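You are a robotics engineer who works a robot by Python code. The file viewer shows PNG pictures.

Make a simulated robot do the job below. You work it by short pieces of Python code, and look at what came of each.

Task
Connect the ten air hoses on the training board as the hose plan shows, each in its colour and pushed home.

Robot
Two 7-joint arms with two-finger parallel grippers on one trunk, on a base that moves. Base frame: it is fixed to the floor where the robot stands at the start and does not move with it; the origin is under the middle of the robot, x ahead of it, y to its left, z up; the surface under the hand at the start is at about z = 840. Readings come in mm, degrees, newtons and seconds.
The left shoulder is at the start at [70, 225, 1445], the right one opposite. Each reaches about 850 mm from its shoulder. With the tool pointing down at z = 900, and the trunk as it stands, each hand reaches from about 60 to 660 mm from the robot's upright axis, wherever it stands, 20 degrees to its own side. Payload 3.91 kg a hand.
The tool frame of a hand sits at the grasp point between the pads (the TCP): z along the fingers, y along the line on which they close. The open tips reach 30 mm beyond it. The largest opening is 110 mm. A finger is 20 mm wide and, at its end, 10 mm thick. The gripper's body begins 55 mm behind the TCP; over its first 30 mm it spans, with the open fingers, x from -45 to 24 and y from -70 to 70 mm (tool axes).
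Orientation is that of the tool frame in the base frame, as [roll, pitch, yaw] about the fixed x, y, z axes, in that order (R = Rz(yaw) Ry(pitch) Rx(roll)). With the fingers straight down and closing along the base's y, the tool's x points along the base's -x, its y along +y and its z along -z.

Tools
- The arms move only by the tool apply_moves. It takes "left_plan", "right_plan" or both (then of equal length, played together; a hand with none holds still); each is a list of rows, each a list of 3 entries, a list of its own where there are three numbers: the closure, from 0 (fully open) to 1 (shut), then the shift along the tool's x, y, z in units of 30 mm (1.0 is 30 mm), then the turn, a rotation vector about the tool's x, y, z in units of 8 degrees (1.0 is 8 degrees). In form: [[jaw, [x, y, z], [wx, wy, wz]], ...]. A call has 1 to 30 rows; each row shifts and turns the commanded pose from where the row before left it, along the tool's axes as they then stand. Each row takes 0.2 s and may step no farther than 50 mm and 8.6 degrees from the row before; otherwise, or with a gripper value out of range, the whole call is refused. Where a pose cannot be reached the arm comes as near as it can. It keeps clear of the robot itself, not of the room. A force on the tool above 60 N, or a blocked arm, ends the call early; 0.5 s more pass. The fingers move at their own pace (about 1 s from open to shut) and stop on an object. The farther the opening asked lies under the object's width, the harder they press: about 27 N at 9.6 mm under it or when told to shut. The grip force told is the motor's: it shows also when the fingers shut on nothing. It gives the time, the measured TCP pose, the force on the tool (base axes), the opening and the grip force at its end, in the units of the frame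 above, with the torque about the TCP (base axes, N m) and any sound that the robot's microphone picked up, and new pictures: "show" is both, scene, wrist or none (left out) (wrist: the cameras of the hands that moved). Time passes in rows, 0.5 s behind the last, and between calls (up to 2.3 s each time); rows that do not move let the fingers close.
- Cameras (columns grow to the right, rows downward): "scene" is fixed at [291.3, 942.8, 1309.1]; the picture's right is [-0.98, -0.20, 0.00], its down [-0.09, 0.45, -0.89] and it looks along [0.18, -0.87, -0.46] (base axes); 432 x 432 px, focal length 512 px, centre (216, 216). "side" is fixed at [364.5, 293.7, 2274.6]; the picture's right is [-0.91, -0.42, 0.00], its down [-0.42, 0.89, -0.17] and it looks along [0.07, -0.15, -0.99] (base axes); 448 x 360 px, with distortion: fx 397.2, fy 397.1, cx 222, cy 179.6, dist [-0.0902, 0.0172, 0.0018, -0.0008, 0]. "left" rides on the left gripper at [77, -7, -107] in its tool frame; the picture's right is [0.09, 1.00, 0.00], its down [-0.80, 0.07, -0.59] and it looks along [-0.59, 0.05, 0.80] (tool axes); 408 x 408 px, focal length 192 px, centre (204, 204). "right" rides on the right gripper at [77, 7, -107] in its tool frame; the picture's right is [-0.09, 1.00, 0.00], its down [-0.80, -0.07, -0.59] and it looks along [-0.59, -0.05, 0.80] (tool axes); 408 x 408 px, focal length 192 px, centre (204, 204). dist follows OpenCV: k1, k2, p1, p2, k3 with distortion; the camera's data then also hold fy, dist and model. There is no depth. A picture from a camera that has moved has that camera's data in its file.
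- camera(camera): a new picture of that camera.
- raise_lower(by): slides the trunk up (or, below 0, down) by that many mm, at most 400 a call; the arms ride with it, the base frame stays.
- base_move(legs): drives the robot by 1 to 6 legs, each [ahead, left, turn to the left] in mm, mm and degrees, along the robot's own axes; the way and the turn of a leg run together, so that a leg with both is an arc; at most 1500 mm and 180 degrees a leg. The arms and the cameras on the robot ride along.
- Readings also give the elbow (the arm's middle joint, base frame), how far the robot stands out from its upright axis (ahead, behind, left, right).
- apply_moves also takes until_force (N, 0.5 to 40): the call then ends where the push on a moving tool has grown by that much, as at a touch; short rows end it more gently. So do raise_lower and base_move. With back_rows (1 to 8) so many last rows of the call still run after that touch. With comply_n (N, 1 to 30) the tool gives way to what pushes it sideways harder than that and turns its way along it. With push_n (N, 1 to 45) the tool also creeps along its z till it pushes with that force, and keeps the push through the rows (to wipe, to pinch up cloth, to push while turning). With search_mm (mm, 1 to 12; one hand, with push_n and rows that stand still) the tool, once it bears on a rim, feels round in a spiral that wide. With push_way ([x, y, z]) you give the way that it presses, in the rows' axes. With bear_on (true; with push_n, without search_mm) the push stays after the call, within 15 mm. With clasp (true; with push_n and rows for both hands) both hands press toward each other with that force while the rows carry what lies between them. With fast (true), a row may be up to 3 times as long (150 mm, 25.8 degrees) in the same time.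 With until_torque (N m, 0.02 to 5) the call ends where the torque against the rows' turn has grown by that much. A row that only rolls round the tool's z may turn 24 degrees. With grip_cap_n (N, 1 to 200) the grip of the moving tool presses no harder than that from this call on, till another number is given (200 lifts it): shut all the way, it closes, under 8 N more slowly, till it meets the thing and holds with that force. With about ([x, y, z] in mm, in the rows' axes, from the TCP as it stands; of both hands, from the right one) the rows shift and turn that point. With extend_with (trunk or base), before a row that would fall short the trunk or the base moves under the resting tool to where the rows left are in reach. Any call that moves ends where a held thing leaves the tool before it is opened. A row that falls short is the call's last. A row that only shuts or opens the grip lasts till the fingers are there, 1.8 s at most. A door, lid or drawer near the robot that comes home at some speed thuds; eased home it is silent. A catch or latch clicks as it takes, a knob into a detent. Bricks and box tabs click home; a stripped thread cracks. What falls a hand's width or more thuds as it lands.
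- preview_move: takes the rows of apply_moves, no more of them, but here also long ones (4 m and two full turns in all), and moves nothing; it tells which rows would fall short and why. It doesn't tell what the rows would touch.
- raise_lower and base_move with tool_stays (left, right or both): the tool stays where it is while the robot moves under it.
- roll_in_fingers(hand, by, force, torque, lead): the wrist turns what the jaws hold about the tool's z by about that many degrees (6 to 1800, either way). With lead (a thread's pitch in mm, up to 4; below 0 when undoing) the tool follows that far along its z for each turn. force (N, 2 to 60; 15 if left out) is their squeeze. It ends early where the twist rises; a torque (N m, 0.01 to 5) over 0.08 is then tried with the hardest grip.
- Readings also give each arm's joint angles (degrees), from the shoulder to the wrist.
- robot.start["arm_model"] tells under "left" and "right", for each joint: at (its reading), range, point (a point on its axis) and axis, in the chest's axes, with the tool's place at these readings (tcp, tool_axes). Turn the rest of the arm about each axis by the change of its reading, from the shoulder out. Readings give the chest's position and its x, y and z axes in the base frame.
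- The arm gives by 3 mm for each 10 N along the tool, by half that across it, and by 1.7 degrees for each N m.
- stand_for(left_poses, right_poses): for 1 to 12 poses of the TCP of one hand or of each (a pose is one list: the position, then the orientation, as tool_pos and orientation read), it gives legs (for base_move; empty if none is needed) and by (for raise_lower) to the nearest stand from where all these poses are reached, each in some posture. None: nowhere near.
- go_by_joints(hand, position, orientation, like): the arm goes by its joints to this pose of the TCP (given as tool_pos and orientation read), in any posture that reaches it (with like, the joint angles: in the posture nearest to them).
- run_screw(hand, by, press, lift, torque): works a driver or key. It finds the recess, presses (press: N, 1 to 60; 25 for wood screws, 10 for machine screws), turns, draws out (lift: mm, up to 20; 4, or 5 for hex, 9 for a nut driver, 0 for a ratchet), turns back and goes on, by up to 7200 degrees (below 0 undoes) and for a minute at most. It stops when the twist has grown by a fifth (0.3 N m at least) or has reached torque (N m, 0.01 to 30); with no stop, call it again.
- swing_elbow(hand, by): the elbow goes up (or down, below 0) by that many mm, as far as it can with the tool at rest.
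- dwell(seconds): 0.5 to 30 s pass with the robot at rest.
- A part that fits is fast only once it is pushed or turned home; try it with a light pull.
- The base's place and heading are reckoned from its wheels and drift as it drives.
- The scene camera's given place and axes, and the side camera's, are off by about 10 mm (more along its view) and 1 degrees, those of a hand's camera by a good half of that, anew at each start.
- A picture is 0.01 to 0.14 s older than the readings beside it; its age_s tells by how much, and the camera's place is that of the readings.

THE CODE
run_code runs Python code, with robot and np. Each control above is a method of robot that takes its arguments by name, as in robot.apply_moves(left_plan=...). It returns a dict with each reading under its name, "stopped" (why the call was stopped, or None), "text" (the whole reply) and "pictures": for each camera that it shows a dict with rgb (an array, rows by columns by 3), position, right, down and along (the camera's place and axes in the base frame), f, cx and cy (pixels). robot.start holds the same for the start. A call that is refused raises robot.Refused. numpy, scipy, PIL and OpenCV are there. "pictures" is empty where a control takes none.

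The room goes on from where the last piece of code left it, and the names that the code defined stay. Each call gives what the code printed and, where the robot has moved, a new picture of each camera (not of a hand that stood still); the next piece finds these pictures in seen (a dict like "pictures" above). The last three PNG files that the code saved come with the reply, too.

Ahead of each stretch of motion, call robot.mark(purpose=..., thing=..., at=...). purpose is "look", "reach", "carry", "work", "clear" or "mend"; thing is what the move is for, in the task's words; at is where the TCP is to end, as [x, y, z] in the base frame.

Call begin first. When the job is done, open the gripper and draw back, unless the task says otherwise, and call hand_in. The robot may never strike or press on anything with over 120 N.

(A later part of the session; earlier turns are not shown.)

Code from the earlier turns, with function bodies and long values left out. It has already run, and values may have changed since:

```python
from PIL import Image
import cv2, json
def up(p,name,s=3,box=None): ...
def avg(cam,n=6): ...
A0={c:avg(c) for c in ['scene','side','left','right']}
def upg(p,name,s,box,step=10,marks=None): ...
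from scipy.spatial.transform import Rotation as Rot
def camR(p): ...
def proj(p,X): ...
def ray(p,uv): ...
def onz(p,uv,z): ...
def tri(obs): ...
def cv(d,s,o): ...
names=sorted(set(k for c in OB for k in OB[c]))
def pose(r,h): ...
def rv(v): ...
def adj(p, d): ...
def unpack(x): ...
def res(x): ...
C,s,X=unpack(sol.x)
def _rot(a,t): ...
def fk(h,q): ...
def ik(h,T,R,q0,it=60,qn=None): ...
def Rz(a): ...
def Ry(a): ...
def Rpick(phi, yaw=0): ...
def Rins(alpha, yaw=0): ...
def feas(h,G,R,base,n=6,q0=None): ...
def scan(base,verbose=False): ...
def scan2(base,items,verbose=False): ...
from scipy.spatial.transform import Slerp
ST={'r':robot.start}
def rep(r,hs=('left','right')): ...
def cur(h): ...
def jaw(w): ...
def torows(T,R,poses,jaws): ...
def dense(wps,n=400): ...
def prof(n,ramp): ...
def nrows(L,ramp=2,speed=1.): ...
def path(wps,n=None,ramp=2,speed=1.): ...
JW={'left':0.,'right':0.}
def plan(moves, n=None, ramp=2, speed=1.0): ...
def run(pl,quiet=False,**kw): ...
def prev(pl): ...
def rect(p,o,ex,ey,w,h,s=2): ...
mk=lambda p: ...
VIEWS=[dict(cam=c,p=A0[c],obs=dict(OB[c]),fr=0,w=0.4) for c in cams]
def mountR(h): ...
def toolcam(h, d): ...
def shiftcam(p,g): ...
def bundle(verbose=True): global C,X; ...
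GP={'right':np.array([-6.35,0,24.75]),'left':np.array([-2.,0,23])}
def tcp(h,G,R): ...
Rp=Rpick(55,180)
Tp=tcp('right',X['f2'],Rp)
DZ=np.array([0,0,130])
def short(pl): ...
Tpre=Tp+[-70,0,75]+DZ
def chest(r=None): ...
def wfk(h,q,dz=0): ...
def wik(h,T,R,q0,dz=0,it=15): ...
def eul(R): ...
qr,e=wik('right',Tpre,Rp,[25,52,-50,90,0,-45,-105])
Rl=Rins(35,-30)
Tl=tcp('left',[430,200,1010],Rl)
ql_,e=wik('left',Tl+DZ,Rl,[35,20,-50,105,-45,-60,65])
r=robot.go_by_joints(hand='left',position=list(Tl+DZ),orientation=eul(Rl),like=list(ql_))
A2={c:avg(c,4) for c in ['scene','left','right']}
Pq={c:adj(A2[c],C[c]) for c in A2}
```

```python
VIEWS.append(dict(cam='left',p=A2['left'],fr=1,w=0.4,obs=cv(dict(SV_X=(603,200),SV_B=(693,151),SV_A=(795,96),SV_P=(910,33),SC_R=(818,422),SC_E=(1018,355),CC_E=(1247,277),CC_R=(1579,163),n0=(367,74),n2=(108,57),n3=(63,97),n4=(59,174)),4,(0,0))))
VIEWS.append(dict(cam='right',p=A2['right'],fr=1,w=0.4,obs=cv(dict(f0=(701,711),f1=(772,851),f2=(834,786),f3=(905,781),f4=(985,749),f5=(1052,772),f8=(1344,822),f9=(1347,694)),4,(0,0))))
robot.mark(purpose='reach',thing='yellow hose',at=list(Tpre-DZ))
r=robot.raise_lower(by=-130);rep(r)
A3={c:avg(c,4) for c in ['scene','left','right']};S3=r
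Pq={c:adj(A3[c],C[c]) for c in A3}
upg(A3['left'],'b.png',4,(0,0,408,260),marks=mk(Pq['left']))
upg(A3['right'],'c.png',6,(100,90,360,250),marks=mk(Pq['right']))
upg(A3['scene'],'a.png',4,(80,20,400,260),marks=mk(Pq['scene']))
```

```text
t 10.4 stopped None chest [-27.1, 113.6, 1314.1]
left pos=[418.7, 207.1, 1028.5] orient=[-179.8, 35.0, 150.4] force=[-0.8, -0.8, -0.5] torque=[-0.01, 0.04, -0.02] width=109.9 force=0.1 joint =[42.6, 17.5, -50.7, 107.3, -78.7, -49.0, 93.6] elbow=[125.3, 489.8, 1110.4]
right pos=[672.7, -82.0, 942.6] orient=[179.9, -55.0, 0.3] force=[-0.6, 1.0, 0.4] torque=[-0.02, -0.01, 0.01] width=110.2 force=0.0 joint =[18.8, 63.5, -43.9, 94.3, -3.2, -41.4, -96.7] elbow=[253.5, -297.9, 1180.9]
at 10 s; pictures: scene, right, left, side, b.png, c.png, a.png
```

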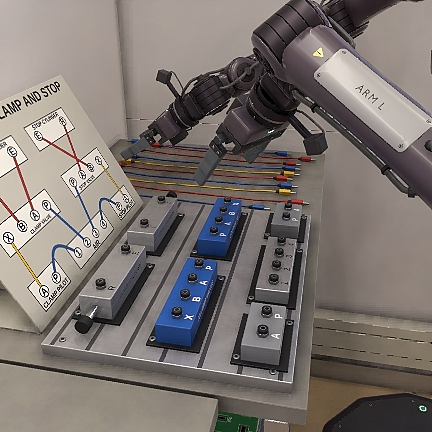

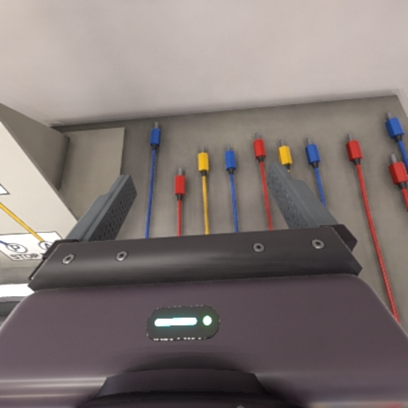

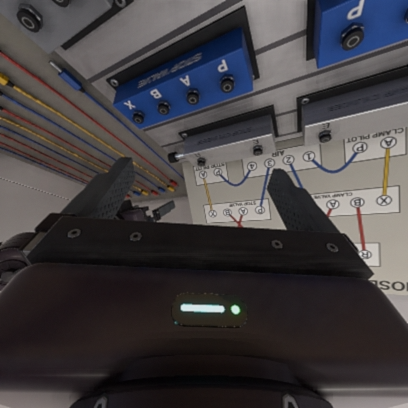

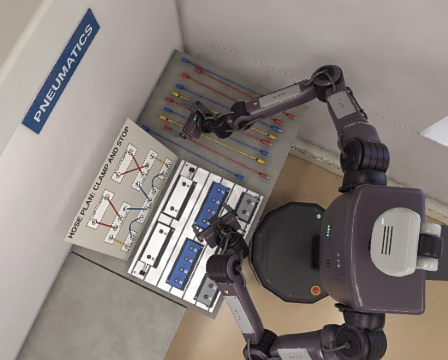

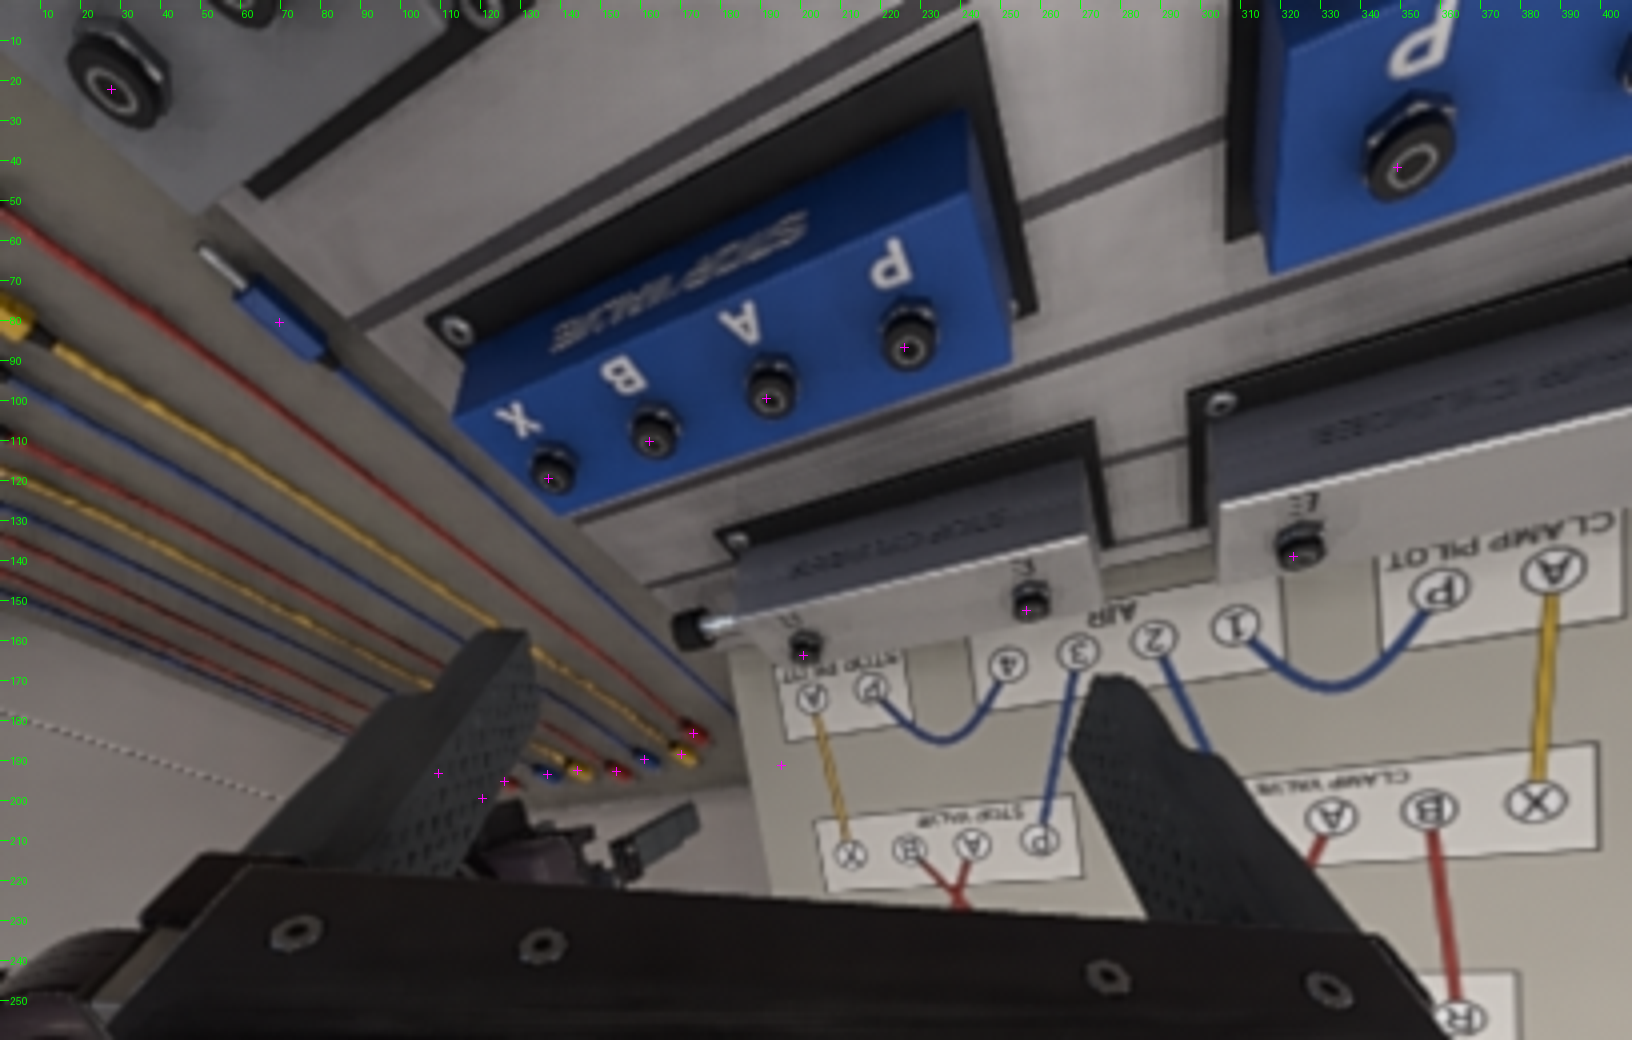

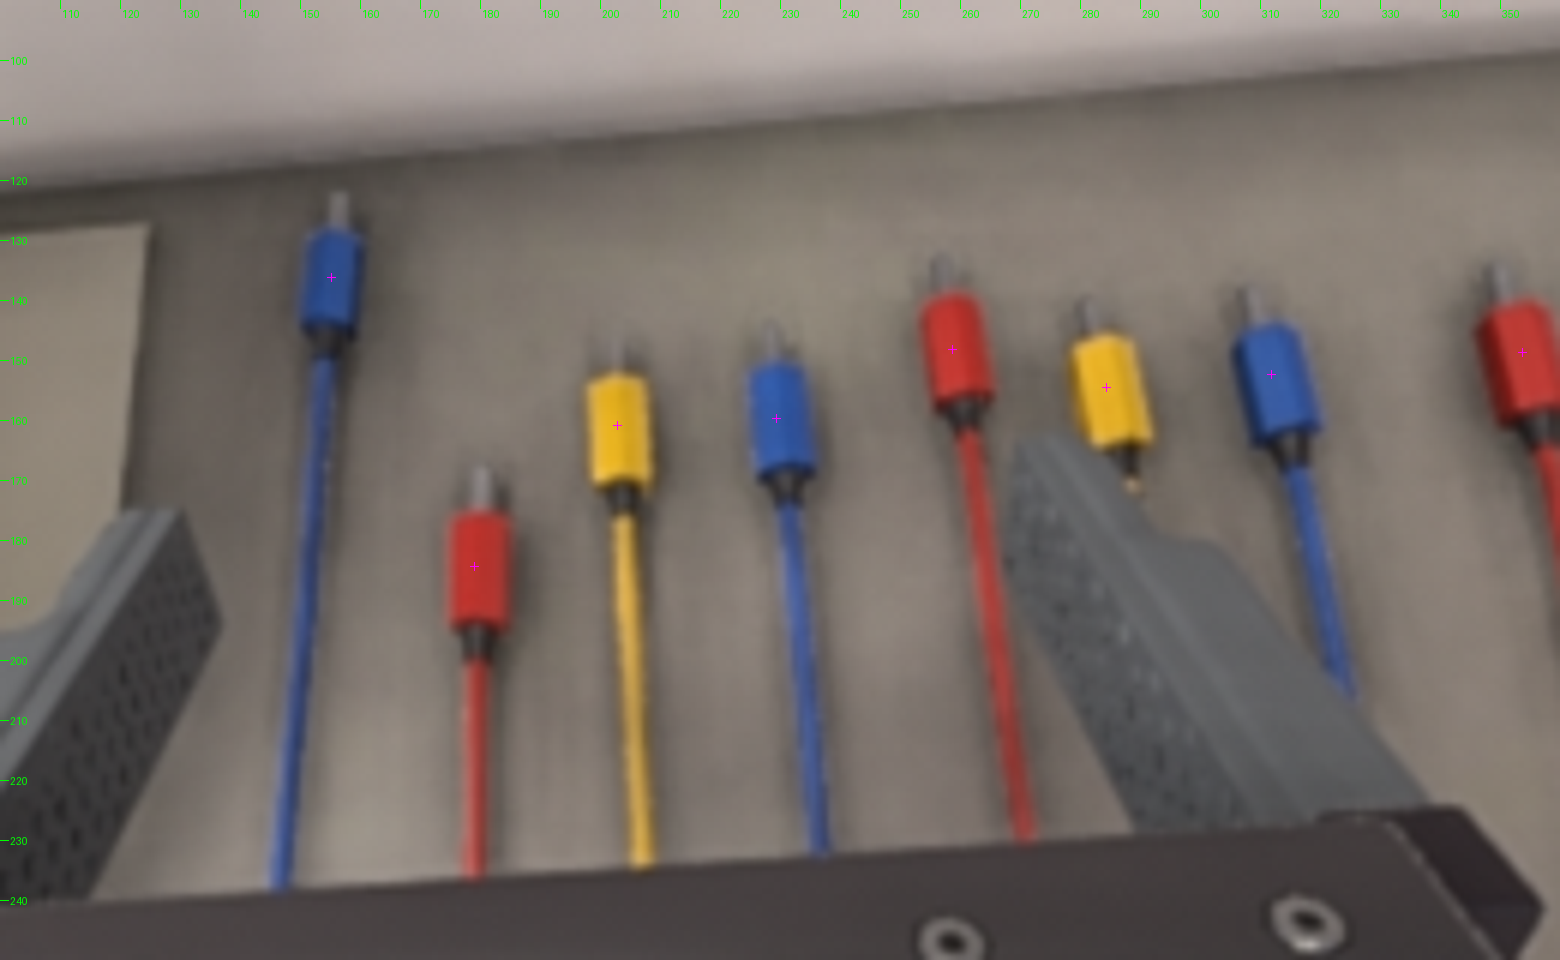

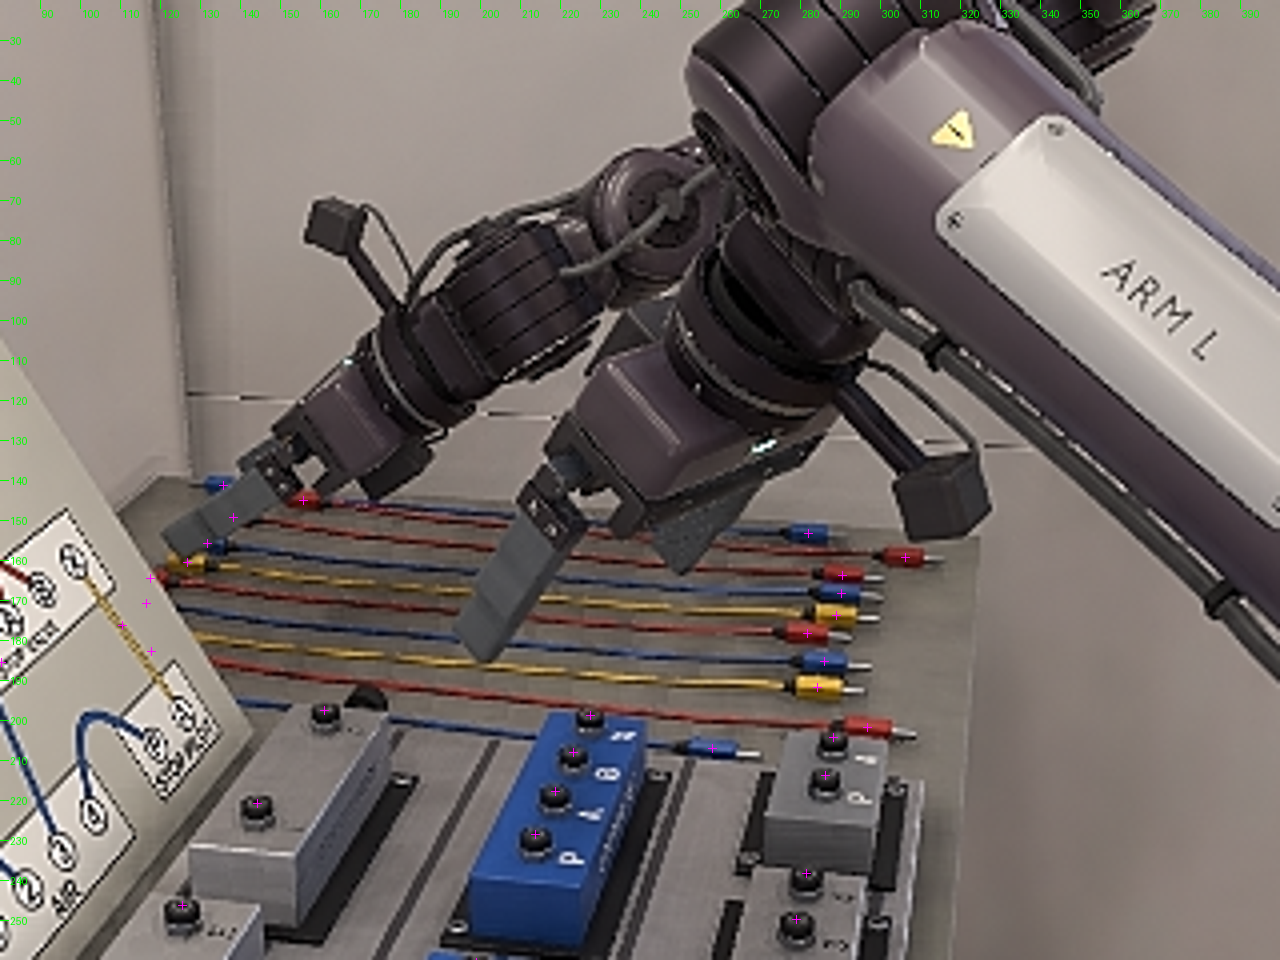

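```python
VIEWS.append(dict(cam='left',p=A3['left'],fr=1,w=0.3,obs=cv(dict(SV_X=(551,479),SV_B=(653,441),SV_A=(770,399),SV_P=(909,349),CV_P=(1407,167),SP_P=(110,93),SC_R=(805,654),SC_E=(1030,609),CC_E=(1299,556)),4,(0,0))))
VIEWS.append(dict(cam='right',p=A3['right'],fr=1,w=0.35,obs=cv(dict(f0=(333,281),f1=(480,569),f2=(620,429),f3=(782,420),f4=(958,349),f5=(1111,390),f6=(1276,379),f7=(1525,360)),6,(100,90))))
bundle()
for k in names: print(k,X[k].round(1),end='; ')
p=adj(A3['right'],C['right'])
g=lambda u,v,z=847:onz(p,(100+u/6,90+v/6),z)
print('\nsleeve',g(617,374),g(623,486),g(587,425),g(651,425),'tip',g(615,325),'boot',g(624,517),'hose',g(643,865,843))
for h in ('left','right'):
    T,R=cur(h); print(h,R.T@(A3[h]['position']-T))
```

```text
0 scene rms 0.43 max SP_P 2.93 
1 side rms 0.26 max SP_P 1.68 
2 left rms 0.23 max SC_R 0.51 [-0.04  0.08 -0.41  0.03  0.17  0.01]
3 right rms 0.96 max SP_P 4.85 [-0.03 -0.26  0.39  0.04 -0.04  0.12]
4 left rms 0.14 max CC_R 0.34 [-0.65 -0.32 -0.43  0.07 -0.11 -0.04]
5 right rms 0.88 max SP_P 4.42 [-0.03  0.46 -0.3  -0.07  0.09  0.  ]
6 left rms 0.2 max SV_P 0.53 [ 0.75  0.1  -1.19  0.05  0.06 -0.07]
7 right rms 0.15 max f5 0.33 [ 0.22 -0.35  0.1   0.06  0.03 -0.03]
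8 left rms 6.53 max SP_P 19.88 [-0.06 -1.07  0.63 -0.13 -0.16  0.12]
9 right rms 0.08 max f5 0.2 [-0.31  0.11 -0.1  -0.01 -0.03 -0.  ]
left screws [ 0.5  0.3 -0.2  0.2 -0.5  0.2 -0.2  0.1] tips [ 1.2  0.3 -0.4 -0.2  1.8  0.6 -1.2  0. ]
right screws [-0.1  0.8  0.2  0.4  0.4 -0.8  0.5 -0.9] tips [-1.   0.1 -0.4  0.3  0.9  0.5 -1.2  0.6]
cost 759.5981680939008 g [ 0.33 -1.39 -0.36] s [ 45.67  25.07 -63.31]
scene [-1.13 -1.79 -8.71 -0.03 -0.01 -0.13]
side [  1.17 -12.13 -12.4    0.23   0.87   0.54]
left [ 1.41  3.6  -0.85 -0.73 -0.36  0.31]
right [ 3.38 -0.4  -2.57 -0.62  0.12  0.42]
A1 [335.2 321.  893.5]; A2 [334.9 282.9 893.5]; A3 [334.6 244.9 893.5]; A4 [334.2 206.8 893.5]; CC_E [568.4 306.1 906.8]; CC_R [568.8 401.9 906.8]; CP_A [335.7 444.7 898.9]; CP_P [335.7 404.5 899. ]; CV_A [449.2 355.3 901.3]; CV_B [449.5 395.2 901.3]; CV_P [448.9 315.3 901.4]; CV_X [449.7 435.2 901.3]; SC_E [567.6 219.  906.8]; SC_R [566.8 124.  906.8]; SP_A [333.1  84.4 898.9]; SP_P [332.9 116.7 899.6]; SV_A [447.8 172.6 901.3]; SV_B [447.4 132.5 901.2]; SV_P [448.2 212.6 901.3]; SV_X [447.1  92.4 901.2]; f0 [803.2 -18.3 847.9]; f1 [727.3 -51.3 847.8]; f2 [757.7 -82.8 847.9]; f3 [ 756.5 -117.6  847.8]; f4 [ 770.  -157.3  847.9]; f5 [ 756.4 -187.5  847.9]; f6 [ 756.  -221.6  847.9]; f7 [ 755.4 -272.1  847.8]; f8 [ 720.6 -313.8  847.9]; f9 [ 783.9 -331.5  847.8]; n0 [398.2   8.1 847.9]; n1 [322.1 -33.5 847.9]; n2 [352.3 -79.5 847.9]; n3 [ 351.4 -114.2  847.9]; n4 [ 364.7 -153.5  847.8]; n5 [ 350.4 -184.4  847.9]; n6 [ 349.8 -218.7  847.8]; n7 [ 351.4 -249.6  847.9]; n8 [ 315.2 -289.   847.9]; n9 [ 379.  -319.   847.9]; 
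sleeve [772.12 -83.32 847.  ] [744.43 -83.07 847.  ] [759.99 -76.05 847.  ] [758.6  -90.01 847.  ] tip [784.84 -83.57 847.  ] boot [737.1  -82.87 847.  ] hose [663.68 -82.12 843.  ]
left [  78.1    -6.62 -107.03]
right [  75.93    6.86 -107.04]
at 10 s; pictures: none, as the robot has not moved
```

```python
VIEWS[8]['obs']['SP_A']=VIEWS[8]['obs'].pop('SP_P')
bundle()
for k in names: print(k,X[k].round(1),end='; ')
Rp=Rpick(55,180);Tp=tcp('right',X['f2'],Rp);print('\n',Tp)
Rh=Rpick(62,200)
def lift_wps(f,Th,Rh):
    return [(tcp('right',f+[-10,0,60],Rp),Rp),(tcp('right',f+[-70,0,250],Rpick(60,185)),Rpick(60,185)),(Th,Rh)]
for Th,Rh in [(np.array([600,-40,1270]),Rpick(62,190)),(np.array([600,0,1290]),Rpick(62,200)),(np.array([600,0,1290]),Rpick(75,200))]:
    print(short(plan({'right':([(Tp,Rp)]+lift_wps(X['f2'],Th,Rh),jaw(24))})))
```

```text
0 scene rms 0.18 max SC_R 0.51 
1 side rms 0.12 max SP_P 0.32 
2 left rms 0.2 max CC_R 0.37 [-0.01  0.32 -0.41 -0.02  0.09  0.  ]
3 right rms 0.23 max n3 0.6 [-0.16 -0.25  0.23  0.02 -0.03  0.09]
4 left rms 0.15 max CC_R 0.42 [-0.39 -0.26 -0.31  0.05 -0.09  0.  ]
5 right rms 0.16 max n0 0.39 [ 0.4   0.45  0.02 -0.06  0.07  0.  ]
6 left rms 0.17 max SV_P 0.35 [ 0.52  0.18 -0.67  0.02  0.05 -0.03]
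7 right rms 0.14 max f5 0.32 [ 0.23 -0.26  0.04  0.04  0.04 -0.03]
8 left rms 0.12 max SV_P 0.19 [-0.64 -0.41  0.42 -0.04 -0.09  0.01]
9 right rms 0.07 max f5 0.19 [-0.31  0.06 -0.05 -0.   -0.03 -0.01]
left screws [ 0.4 -0.1  0.  -0.1 -0.2  0.2  0.   0.2] tips [ 0.8 -0.1 -0.4 -0.2  1.4  0.4 -1.2  0.2]
right screws [-0.1  0.7  0.1  0.4  0.2 -0.6  0.2 -0.6] tips [-1.  -0.3 -0.   0.   0.8  0.2 -0.9  0.4]
cost 81.32688631850007 g [ 0.54 -1.08 -0.38] s [ 45.04  24.73 -63.73]
scene [-0.31  0.04 -8.8   0.04 -0.07 -0.12]
side [ -1.07  -6.56 -11.56   0.44   0.95   0.48]
left [ 1.1   4.46 -0.24 -0.42 -0.19  0.2 ]
right [ 3.39  0.21 -2.04 -0.46  0.08  0.33]
A1 [335.1 321.1 892.4]; A2 [334.8 283.  892.4]; A3 [334.6 244.9 892.4]; A4 [334.2 206.8 892.4]; CC_E [568.5 306.6 905.7]; CC_R [568.6 402.5 905.6]; CP_A [335.6 444.6 897. ]; CP_P [335.6 404.4 897. ]; CV_A [449.  355.5 900.5]; CV_B [449.2 395.6 900.5]; CV_P [448.8 315.4 900.6]; CV_X [449.4 435.7 900.5]; SC_E [567.8 219.1 905.6]; SC_R [567.1 123.8 905.7]; SP_A [333.5  84.3 897.1]; SP_P [333.5 124.7 897. ]; SV_A [447.9 172.1 900.5]; SV_B [447.6 132.1 900.5]; SV_P [448.2 212.1 900.6]; SV_X [447.3  92.  900.5]; f0 [803.7 -17.8 847.2]; f1 [727.6 -51.1 847.2]; f2 [758.1 -82.6 847.2]; f3 [ 757.  -117.4  847.2]; f4 [ 770.6 -157.1  847.2]; f5 [ 757.  -187.3  847.2]; f6 [ 756.6 -221.5  847.2]; f7 [ 756.1 -272.1  847.2]; f8 [ 721.4 -313.9  847.2]; f9 [ 784.8 -331.6  847.2]; n0 [398.4   8.  847.2]; n1 [322.3 -33.6 847.2]; n2 [352.5 -79.7 847.3]; n3 [ 351.8 -114.5  847.2]; n4 [ 365.1 -153.8  847.2]; n5 [ 350.8 -184.8  847.2]; n6 [ 350.3 -219.2  847.1]; n7 [ 351.9 -250.   847.3]; n8 [ 315.7 -289.5  847.2]; n9 [ 379.6 -319.4  847.2]; 
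 [741.46 -82.58 866.64]
(14, 'every row is in reach')
(14, 'every row is in reach')
(14, 'every row is in reach')
at 10 s; pictures: scene, side
```

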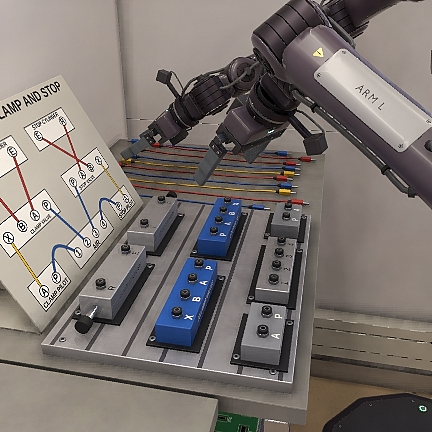

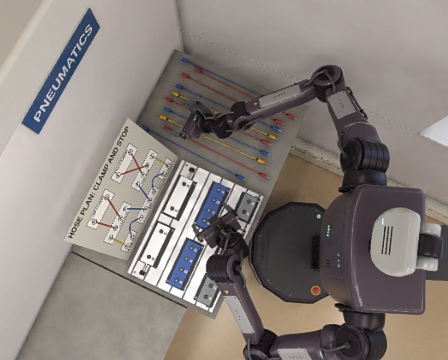

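```python
robot.mark(purpose='reach',thing='yellow hose',at=list(Tp))
r=run(plan({'right':([(Tp+[-25,0,45],Rp),(Tp+[-3,0,18],Rp)],jaw(22))},n=6))
def view(h,n=4):
    p=avg(h,n);return p,adj(p,C[h])
p,pa=view('right');T,R=cur('right');print(R.T@(p['position']-T))
upg(p,'a.png',8,(130,110,290,240),marks=mk(pa))
```

```text
t 12.0 stopped None chest [-27.3, 114.4, 1315.1]
right pos=[739.0, -82.2, 883.8] orient=[-179.9, -54.8, -0.4] force=[0.1, -0.3, -0.6] torque=[0.01, 0.0, 0.01] width=22.5 force=0.0 joint =[28.7, 48.9, -48.1, 69.0, -1.1, -30.7, -105.1] elbow=[291.0, -238.8, 1135.7]
  | right joints allow a turn about the tool's z of: [250.0, -130.0]
[  76.29    6.61 -105.42]
at 12 s; pictures: scene, right, side, a.png
```

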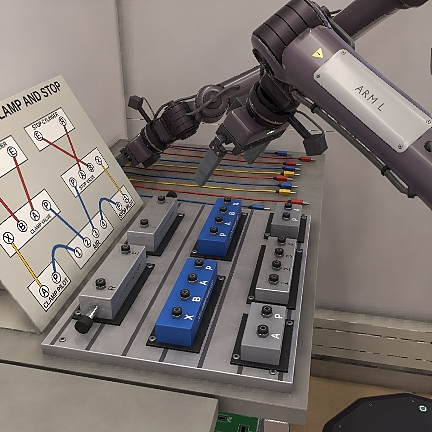

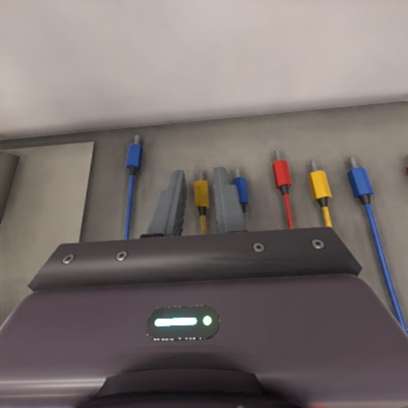

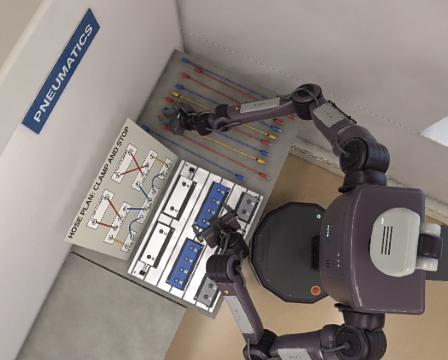

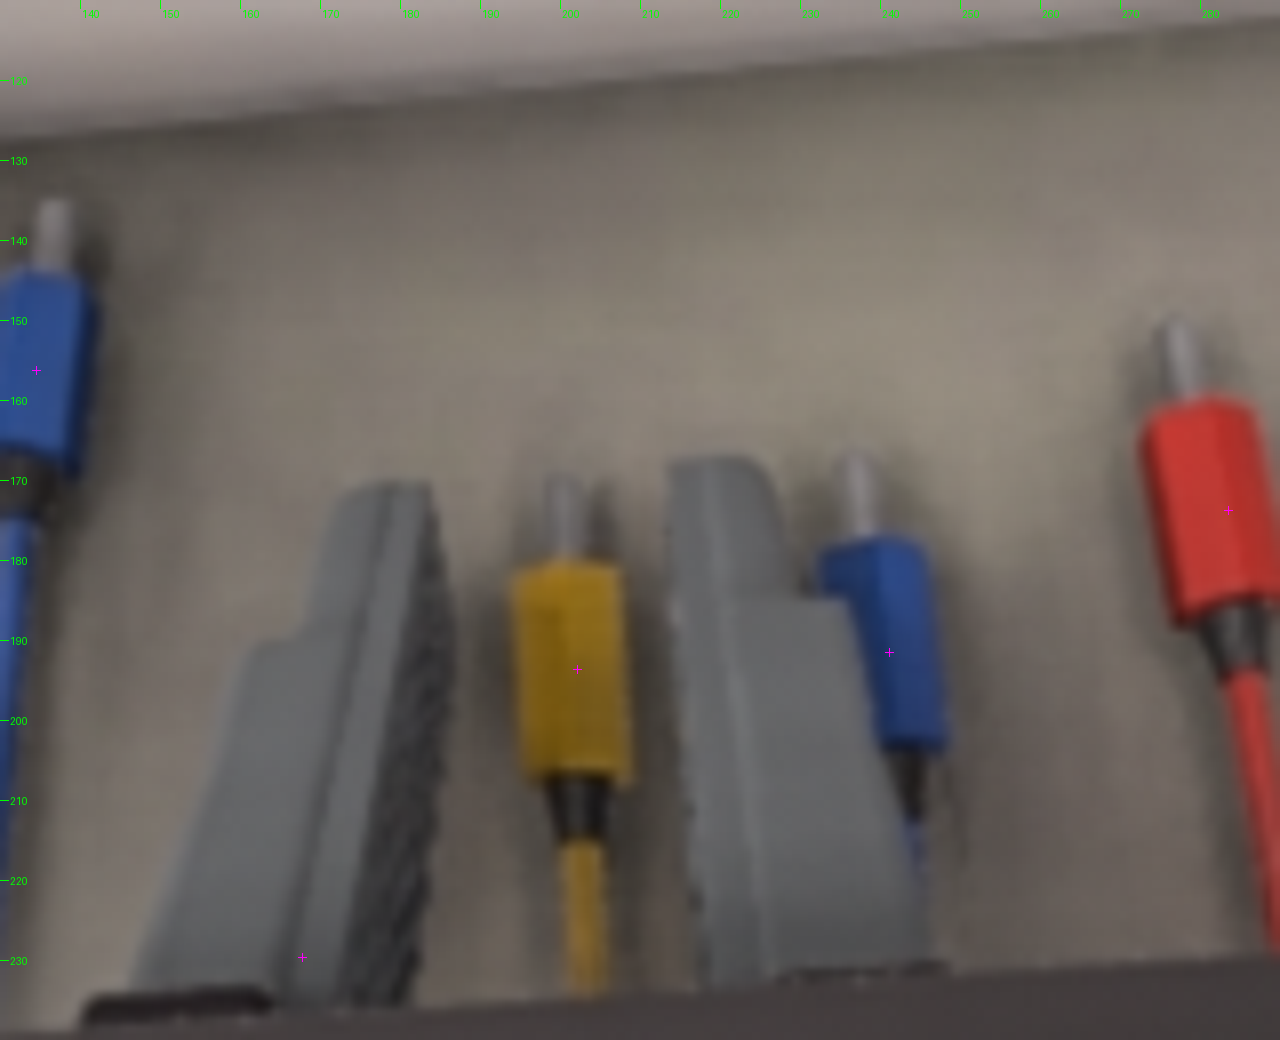

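```python
VIEWS.append(dict(cam='right',p=p,fr=1,w=0.35,obs=cv(dict(f2=(572,671),f4=(1211,514),f3=(887,646)),8,(130,110))))
def line(h,T1,n,R1=None,j=None):
    T,R=cur(h);R1=R if R1 is None else R1;Q=Slerp([0,1],Rot.from_matrix([R,R1]))
    return {h+'_plan':torows(T,R,[(T+(T1-T)*u,Q(u).as_matrix()) for u in np.arange(1,n+1)/n],[JW[h] if j is None else j]*n)}
def seq(h,poses,jaws=None):
    T,R=cur(h);return {h+'_plan':torows(T,R,poses,jaws or [JW[h]]*len(poses))}
ps=[(Tp+[-1.5,0,12],Rp),(Tp+[0,0,7],Rp),(Tp+[0,0,4],Rp)]+[(Tp+[0,0,z],Rp) for z in (2,0.5,-1,-2.5,-4,-5.5)]
r=run(seq('right',ps),until_force=3)
```

```text
t 14.2 stopped stopped in row 9 (right hand): the force on the tool changed by as much as was asked; the commanded pose now lies on the row's line, as far along as the tool got chest [-26.8, 112.8, 1314.1]
right pos=[740.1, -83.4, 864.0] orient=[-179.8, -55.3, 0.0] force=[1.2, -0.7, 2.1] torque=[-0.03, -0.05, 0.01] width=22.5 force=0.2 joint =[29.1, 46.7, -49.6, 64.7, 1.3, -27.7, -106.2] elbow=[289.5, -231.4, 1134.6]
  | right joints allow a turn about the tool's z of: [270.0, -130.0]
  | stopped in row 9 (right hand): the force on the tool changed by as much as was asked; the commanded pose now lies on the row's line, as far along as the tool got
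at 14 s; pictures: scene, right, side
```

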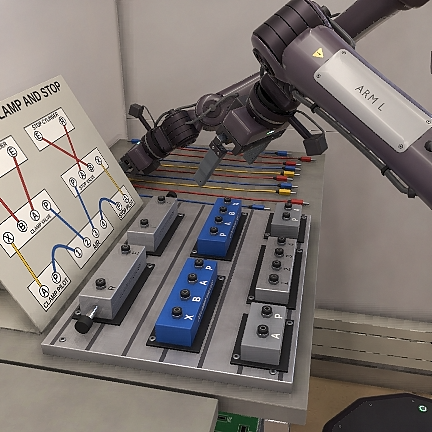

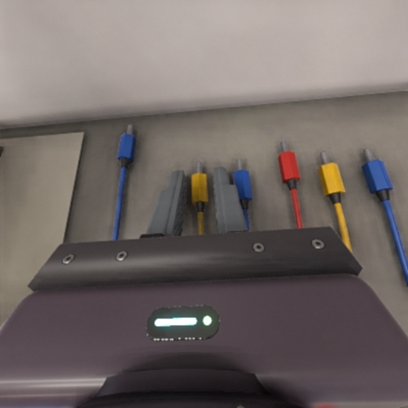

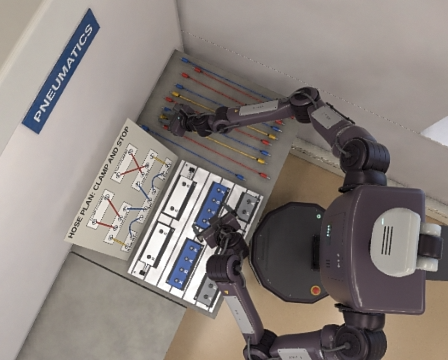

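```python
T,R=cur('right')
p0,pa0=view('right');print(R.T@(p0['position']-T));Tg0=(T,R)
r=run(seq('right',[(T+[0,0,0.8],R),(T+[0,0,0.8],R)],[jaw(17),1.0]))
p,pa=view('right');T,R=cur('right');print(R.T@(p['position']-T))
def side_by(names_,out):
    ims=[Image.open(n) for n in names_];W=Image.new('RGB',(sum(i.width for i in ims),max(i.height for i in ims)));x=0
    for i in ims: W.paste(i,(x,0));x+=i.width
    W.save(out)
upg(p0,'t1.png',10,(165,145,240,235),marks=mk(pa0));upg(p,'t2.png',10,(165,145,240,235),marks=mk(pa));side_by(['t1.png','t2.png'],'a.png')
import os
def rm(*f):
    for x in f:
        if os.path.exists(x): os.remove(x)
rm('t1.png','t2.png')
```

```text
[  78.83    5.62 -107.51]
t 15.4 stopped None chest [-26.3, 112.9, 1314.1]
right pos=[740.5, -83.6, 865.8] orient=[-179.8, -55.0, -0.1] force=[-0.2, -0.3, 0.3] torque=[-0.04, 0.01, -0.03] width=12.6 force=27.0 joint =[29.2, 46.8, -49.4, 64.8, 0.7, -27.8, -106.1] elbow=[290.1, -231.1, 1130.4]
  | right joints allow a turn about the tool's z of: [270.0, -130.0]
[  77.2     5.9  -107.17]
at 15 s; pictures: scene, right, side, a.png
```

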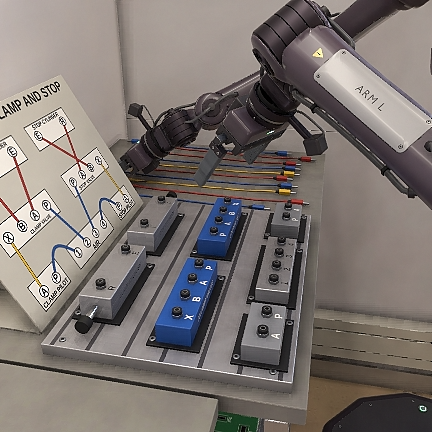

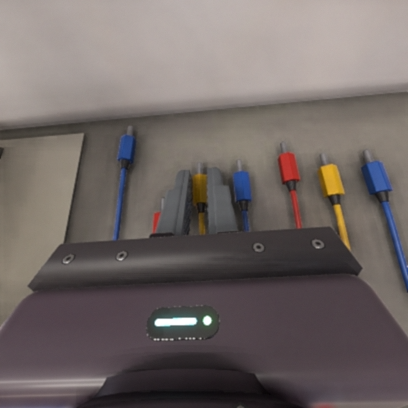

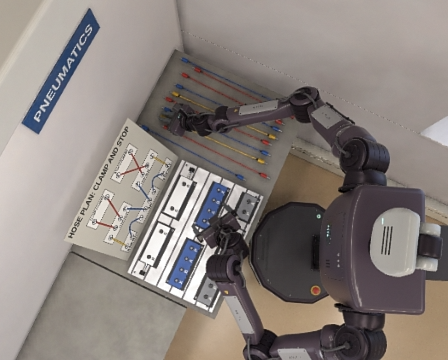

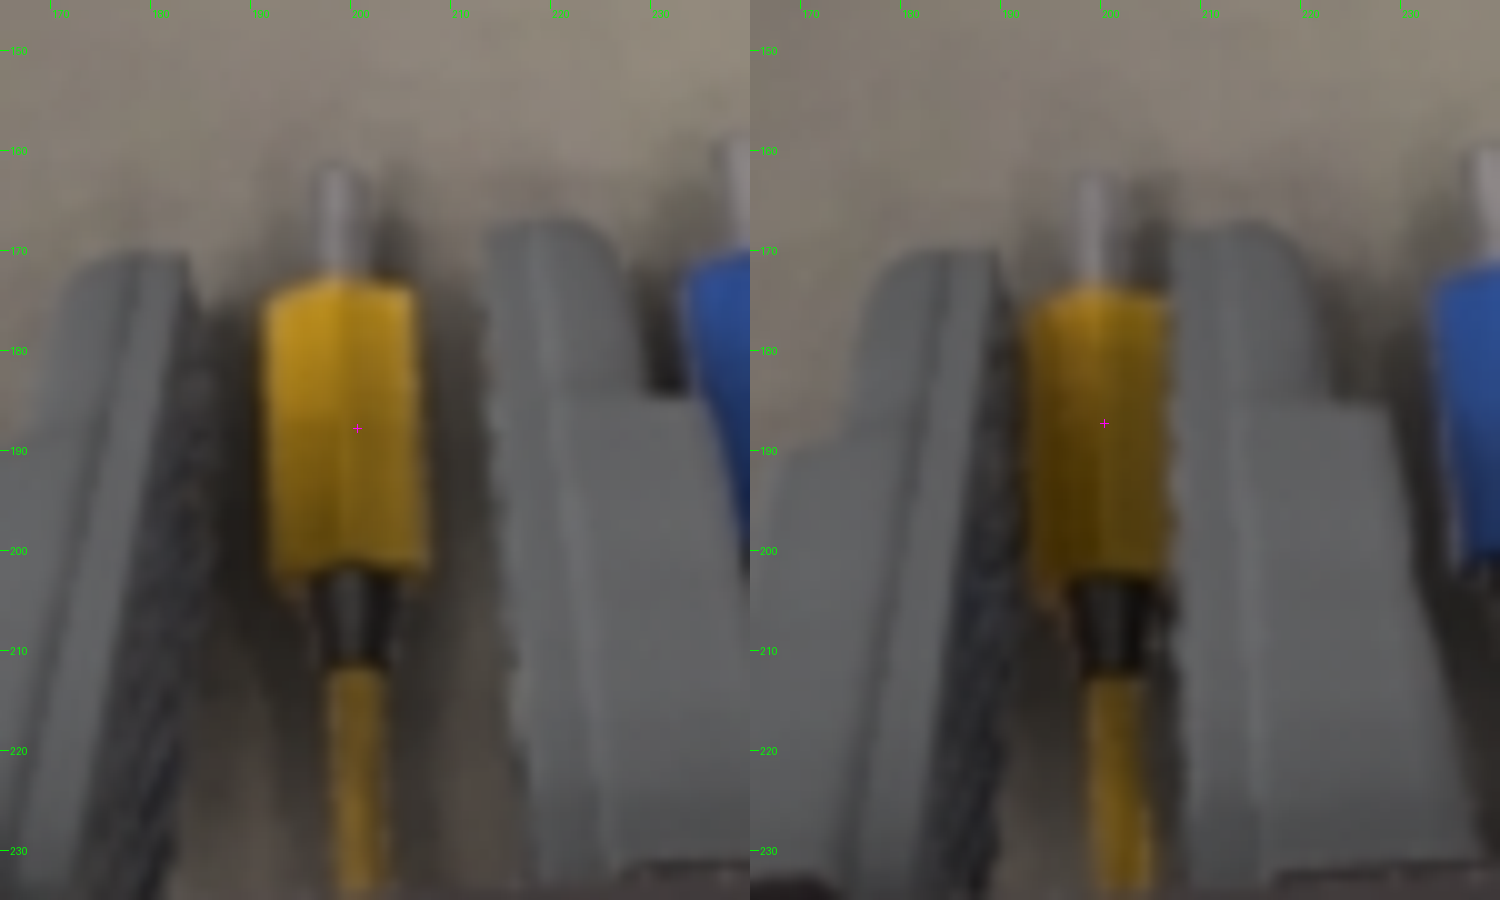

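```python
from scipy.interpolate import CubicHermiteSpline
from scipy.spatial.transform import RotationSpline
def timed(h,keys,j=None,start=None,n=None):
    # keys: (row, T, R[, jaw]); smooth in time, at rest at both ends
    T0,R0_=start or cur(h);t=np.array([0]+[k[0] for k in keys],float)
    Ts=np.array([T0]+[k[1] for k in keys]);Rs=[R0_]+[k[2] for k in keys]
    def herm(t,Y):
        d=np.zeros_like(Y);s=np.diff(Y,axis=0)/np.diff(t)[:,None]
        for i in range(1,len(t)-1):
            with np.errstate(all='ignore'): d[i]=np.where(s[i-1]*s[i]>0,2*s[i-1]*s[i]/(s[i-1]+s[i]),0)
        d[0]=0.35*s[0];d[-1]=0.2*s[-1]
        return CubicHermiteSpline(t,Y,d)
    ang=np.concatenate([[0],np.cumsum([Rot.from_matrix(Rs[i].T@Rs[i+1]).magnitude()+1e-6 for i in range(len(Rs)-1)])])
    N=int(t[-1]);u=np.arange(1,N+1);P_=herm(t,Ts)(u)
    a=np.clip(0.5*herm(t,ang[:,None])(u)[:,0]+0.5*np.interp(u,t,ang),0,ang[-1]);Q=Slerp(ang,Rot.from_matrix(np.array(Rs)))(a).as_matrix()
    js=[];jj=JW[h] if j is None else j
    for i in u:
        for kk,k in enumerate(keys):
            if len(k)>3 and i>t[kk]: jj=k[3]
        js.append(jj)
    ps=list(zip(P_,Q))
    if n and n>N: ps+=[ps[-1]]*(n-N);js+=[js[-1]]*(n-N)
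    rows=torows(T0,R0_,ps,js)
    ms=max(np.linalg.norm(r[1])*30 for r in rows);mr=max(np.linalg.norm(r[2])*8 for r in rows)
    if ms>49.9 or mr>8.55: print('STEP TOO BIG',h,round(ms,1),round(mr,2))
    return {h+'_plan':rows}
def K(h,n,G,R,*j): return (n,tcp(h,G,R),R)+j
GP['right']=np.array([-5.5,0,26.])
f=X['f2']
pl=timed('right',[K('right',2,f+[-6,0,40],Rp),K('right',9,[625,f[1],1125],Rpick(60,182)),K('right',18,[600,f[1]+10,1255],Rpick(63,188)),K('right',29,[590,0,1295],Rpick(65,198))])
print(short(pl))
robot.mark(purpose='carry',thing='yellow hose',at=list(tcp('right',[590,0,1295],Rpick(65,198))))
r=run(pl)
fr=[robot.camera(camera='scene')['pictures']['scene'] for i in range(3)]
print([ (x['age_s']) for x in fr], robot.camera(camera='left')['text'])
upg(fr[0],'a.png',4,(100,0,340,240))
p,pa=view('left',2);upg(p,'b.png',3,(0,0,408,260))
```

```text
(29, 'every row is in reach')
t 21.6 stopped None chest [-27.2, 112.4, 1314.3]
right pos=[568.6, -3.2, 1311.0] orient=[179.3, -65.2, 18.6] force=[1.1, 0.4, 0.3] torque=[-0.02, -0.02, -0.01] width=12.6 force=27.5 joint =[5.6, 106.9, 16.6, 132.1, -50.7, -22.1, -43.5] elbow=[216.5, -340.0, 1406.8]
  | right joints allow a turn about the tool's z of: [220.0, -140.0]
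[0.041, 0.027, 0.013] taken
at 24 s; pictures: scene, right, side, a.png, b.png
```

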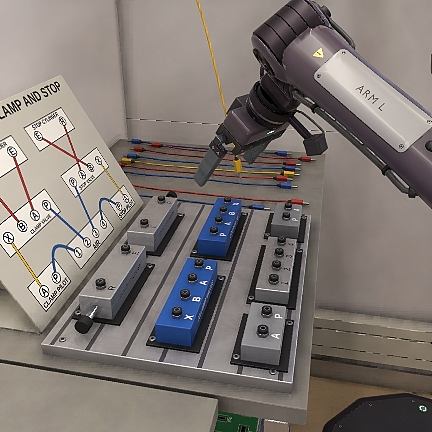

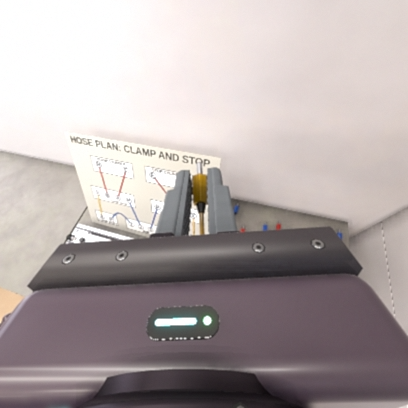

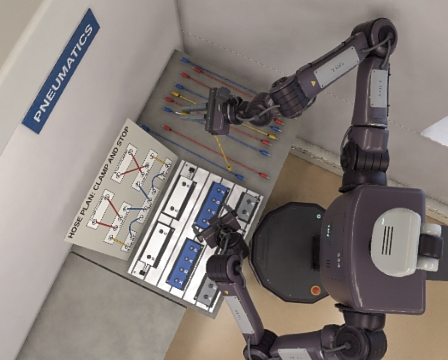

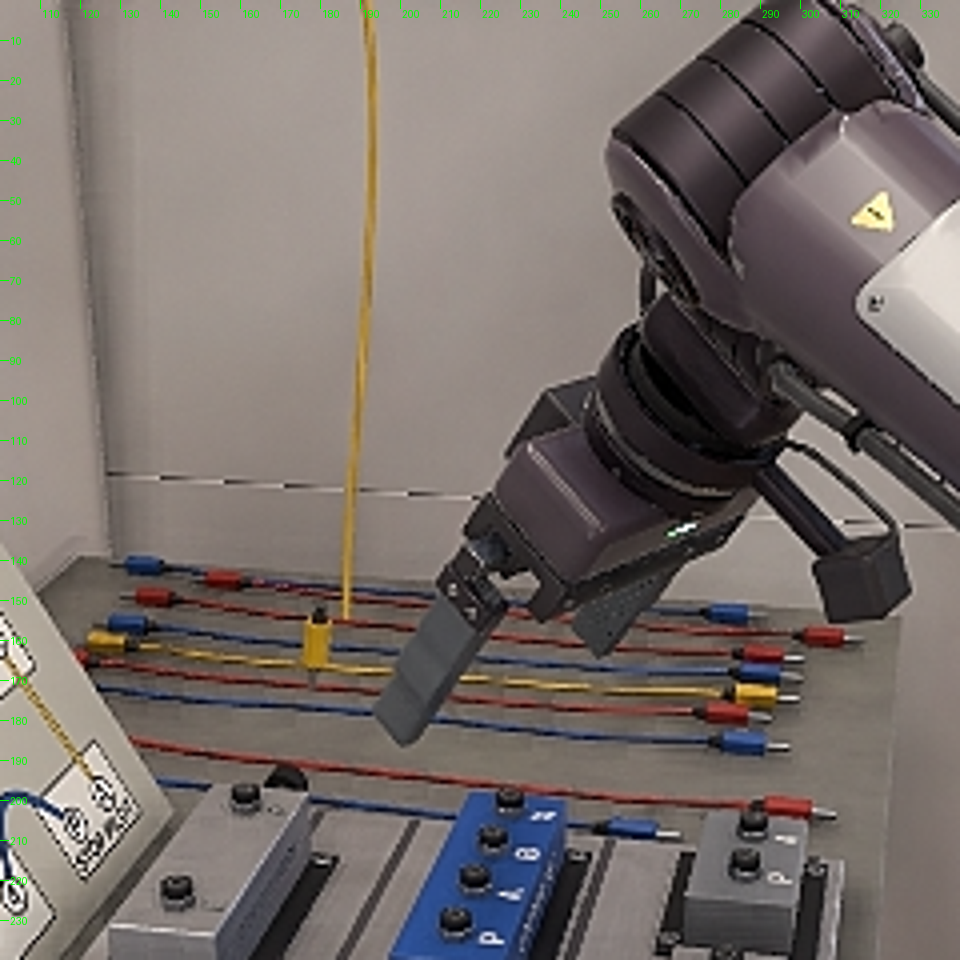

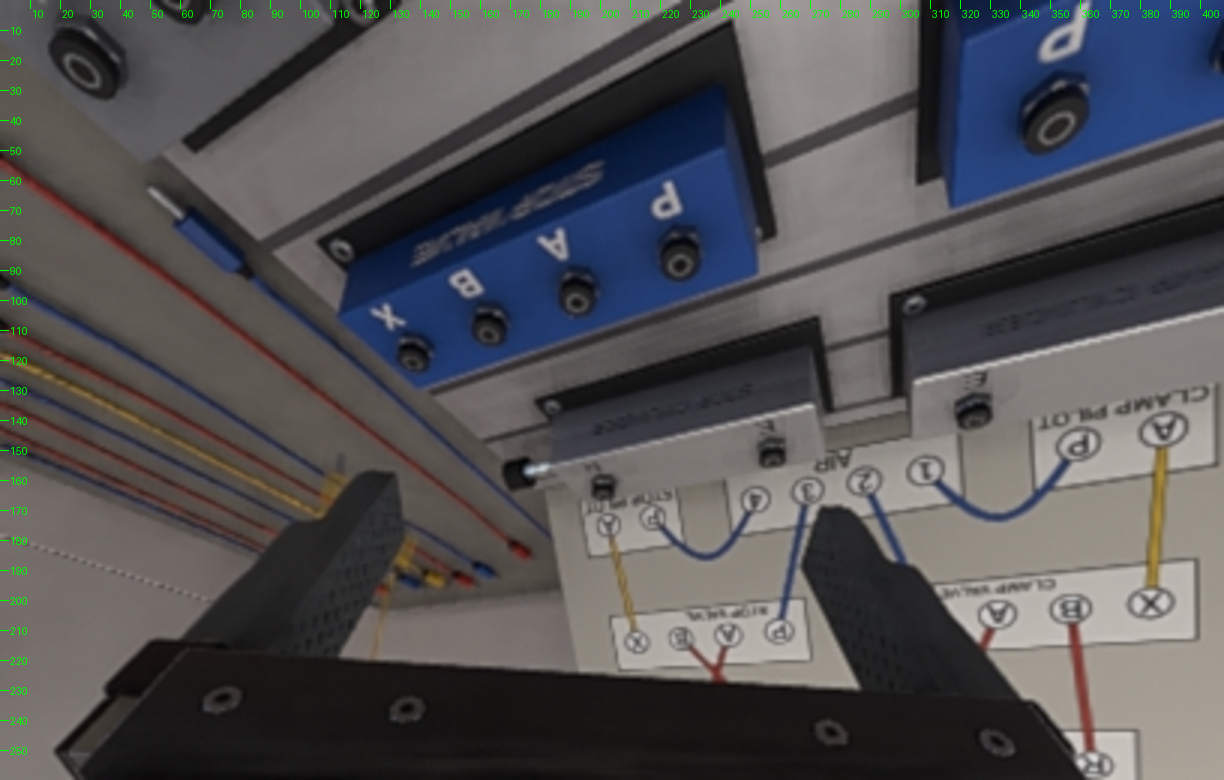

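```python
def cmask(rgb,col):
    a=rgb.astype(np.float32);R_,G_,B_=a[...,0],a[...,1],a[...,2]
    if col=='y': return np.clip((np.minimum(R_,G_*1.3)-B_)/(R_+G_+B_+30)*3-0.3,0,1)
    if col=='r': return np.clip((R_-np.maximum(G_,B_))/(R_+G_+B_+30)*3-0.25,0,1)
    if col=='b': return np.clip((B_-R_)/(R_+G_+B_+30)*3-0.15,0,1)
def blob(rgb,col,box,bg=None,k=(5,5)):
    m=cmask(rgb,col)
    if bg is not None: m=np.clip(m-cmask(bg,col),0,1)
    s=cv2.blur(m,k)[box[1]:box[3],box[0]:box[2]];v,u=np.unravel_index(s.argmax(),s.shape)
    return np.array([u+box[0]+.5,v+box[1]+.5]),s.max()
import re
def tnow(r):
    return r.get('t')
tr=[]
for i in range(14):
    r=robot.camera(camera='scene');p=r['pictures']['scene'];tr.append((r.get('t'),p['age_s'],*blob(p['rgb'],'y',(150,140,260,190),A3['scene']['rgb'],(5,11))))
for t in tr: print(t)
r=robot.dwell(seconds=0.5);rep(r,['right'])
```

```text
(None, 0.028, array([219.5, 167.5]), np.float32(0.593951))
(None, 0.033, array([232.5, 165.5]), np.float32(0.72718847))
(None, 0.019, array([215.5, 169.5]), np.float32(0.17258537))
(None, 0.025, array([183.5, 161.5]), np.float32(0.7480417))
(None, 0.044, array([170.5, 156.5]), np.float32(0.76787055))
(None, 0.03, array([181.5, 160.5]), np.float32(0.753822))
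(None, 0.016, array([209.5, 140.5]), np.float32(0.12742119))
(None, 0.045, array([228.5, 165.5]), np.float32(0.7276448))
(None, 0.021, array([223.5, 167.5]), np.float32(0.7343358))
(None, 0.017, array([196.5, 165.5]), np.float32(0.6002339))
(None, 0.033, array([174.5, 157.5]), np.float32(0.75268644))
(None, 0.042, array([174.5, 158.5]), np.float32(0.7239216))
(None, 0.028, array([197.5, 162.5]), np.float32(0.68852144))
(None, 0.016, array([227.5, 165.5]), np.float32(0.756712))
t 30.2 stopped None chest [-27.2, 112.6, 1314.3]
right pos=[568.5, -3.0, 1311.0] orient=[179.3, -65.2, 18.6] force=[0.2, -0.6, -0.5] torque=[0.02, 0.0, -0.03] width=12.6 force=26.9 joint =[5.6, 106.9, 16.6, 132.1, -50.7, -22.1, -43.4] elbow=[216.5, -340.0, 1406.8]
at 30 s; pictures: scene, side
```

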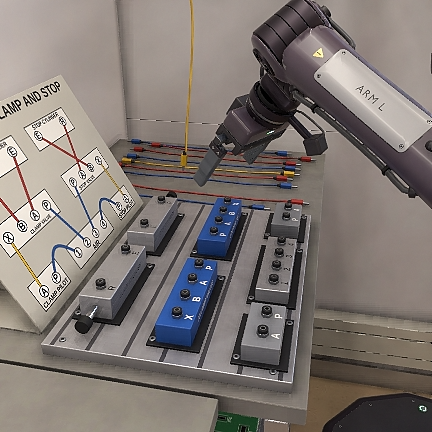

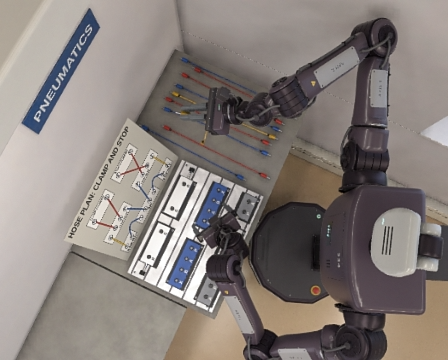

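```python
def watch(col,box,bg,n=8,cam='scene',k=(5,11)):
    tr=[]
    for i in range(n):
        p=robot.camera(camera=cam)['pictures'][cam];u,s_=blob(p['rgb'],col,box,bg,k)
        if s_>0.3: tr.append(u)
    return np.array(tr)
r=robot.dwell(seconds=15);print(r['t']);tr=watch('y',(150,140,260,190),A3['scene']['rgb']);print(tr.T)
r=robot.dwell(seconds=15);print(r['t']);tr=watch('y',(150,140,260,190),A3['scene']['rgb']);print(tr.T)
ST['r']=r
SC=adj(A0['scene'],C['scene']);SD=adj(A0['side'],C['side'])
def ony(p,uv,y):
    d=ray(p,uv); return p['position']+d*(y-p['position'][1])/d[1]
print(ony(SC,(200,165),-15))
```

```text
48.1
[[199.5 192.5 190.5 196.5 202.5]
 [151.5 165.5 162.5 162.5 150.5]]
65.0
[[198.5 198.5 198.5 198.5 198.5 198.5 198.5 198.5]
 [163.5 163.5 163.5 163.5 163.5 163.5 163.5 163.5]]
[525.85 -15.   920.74]
at 65 s; pictures: scene, side
```

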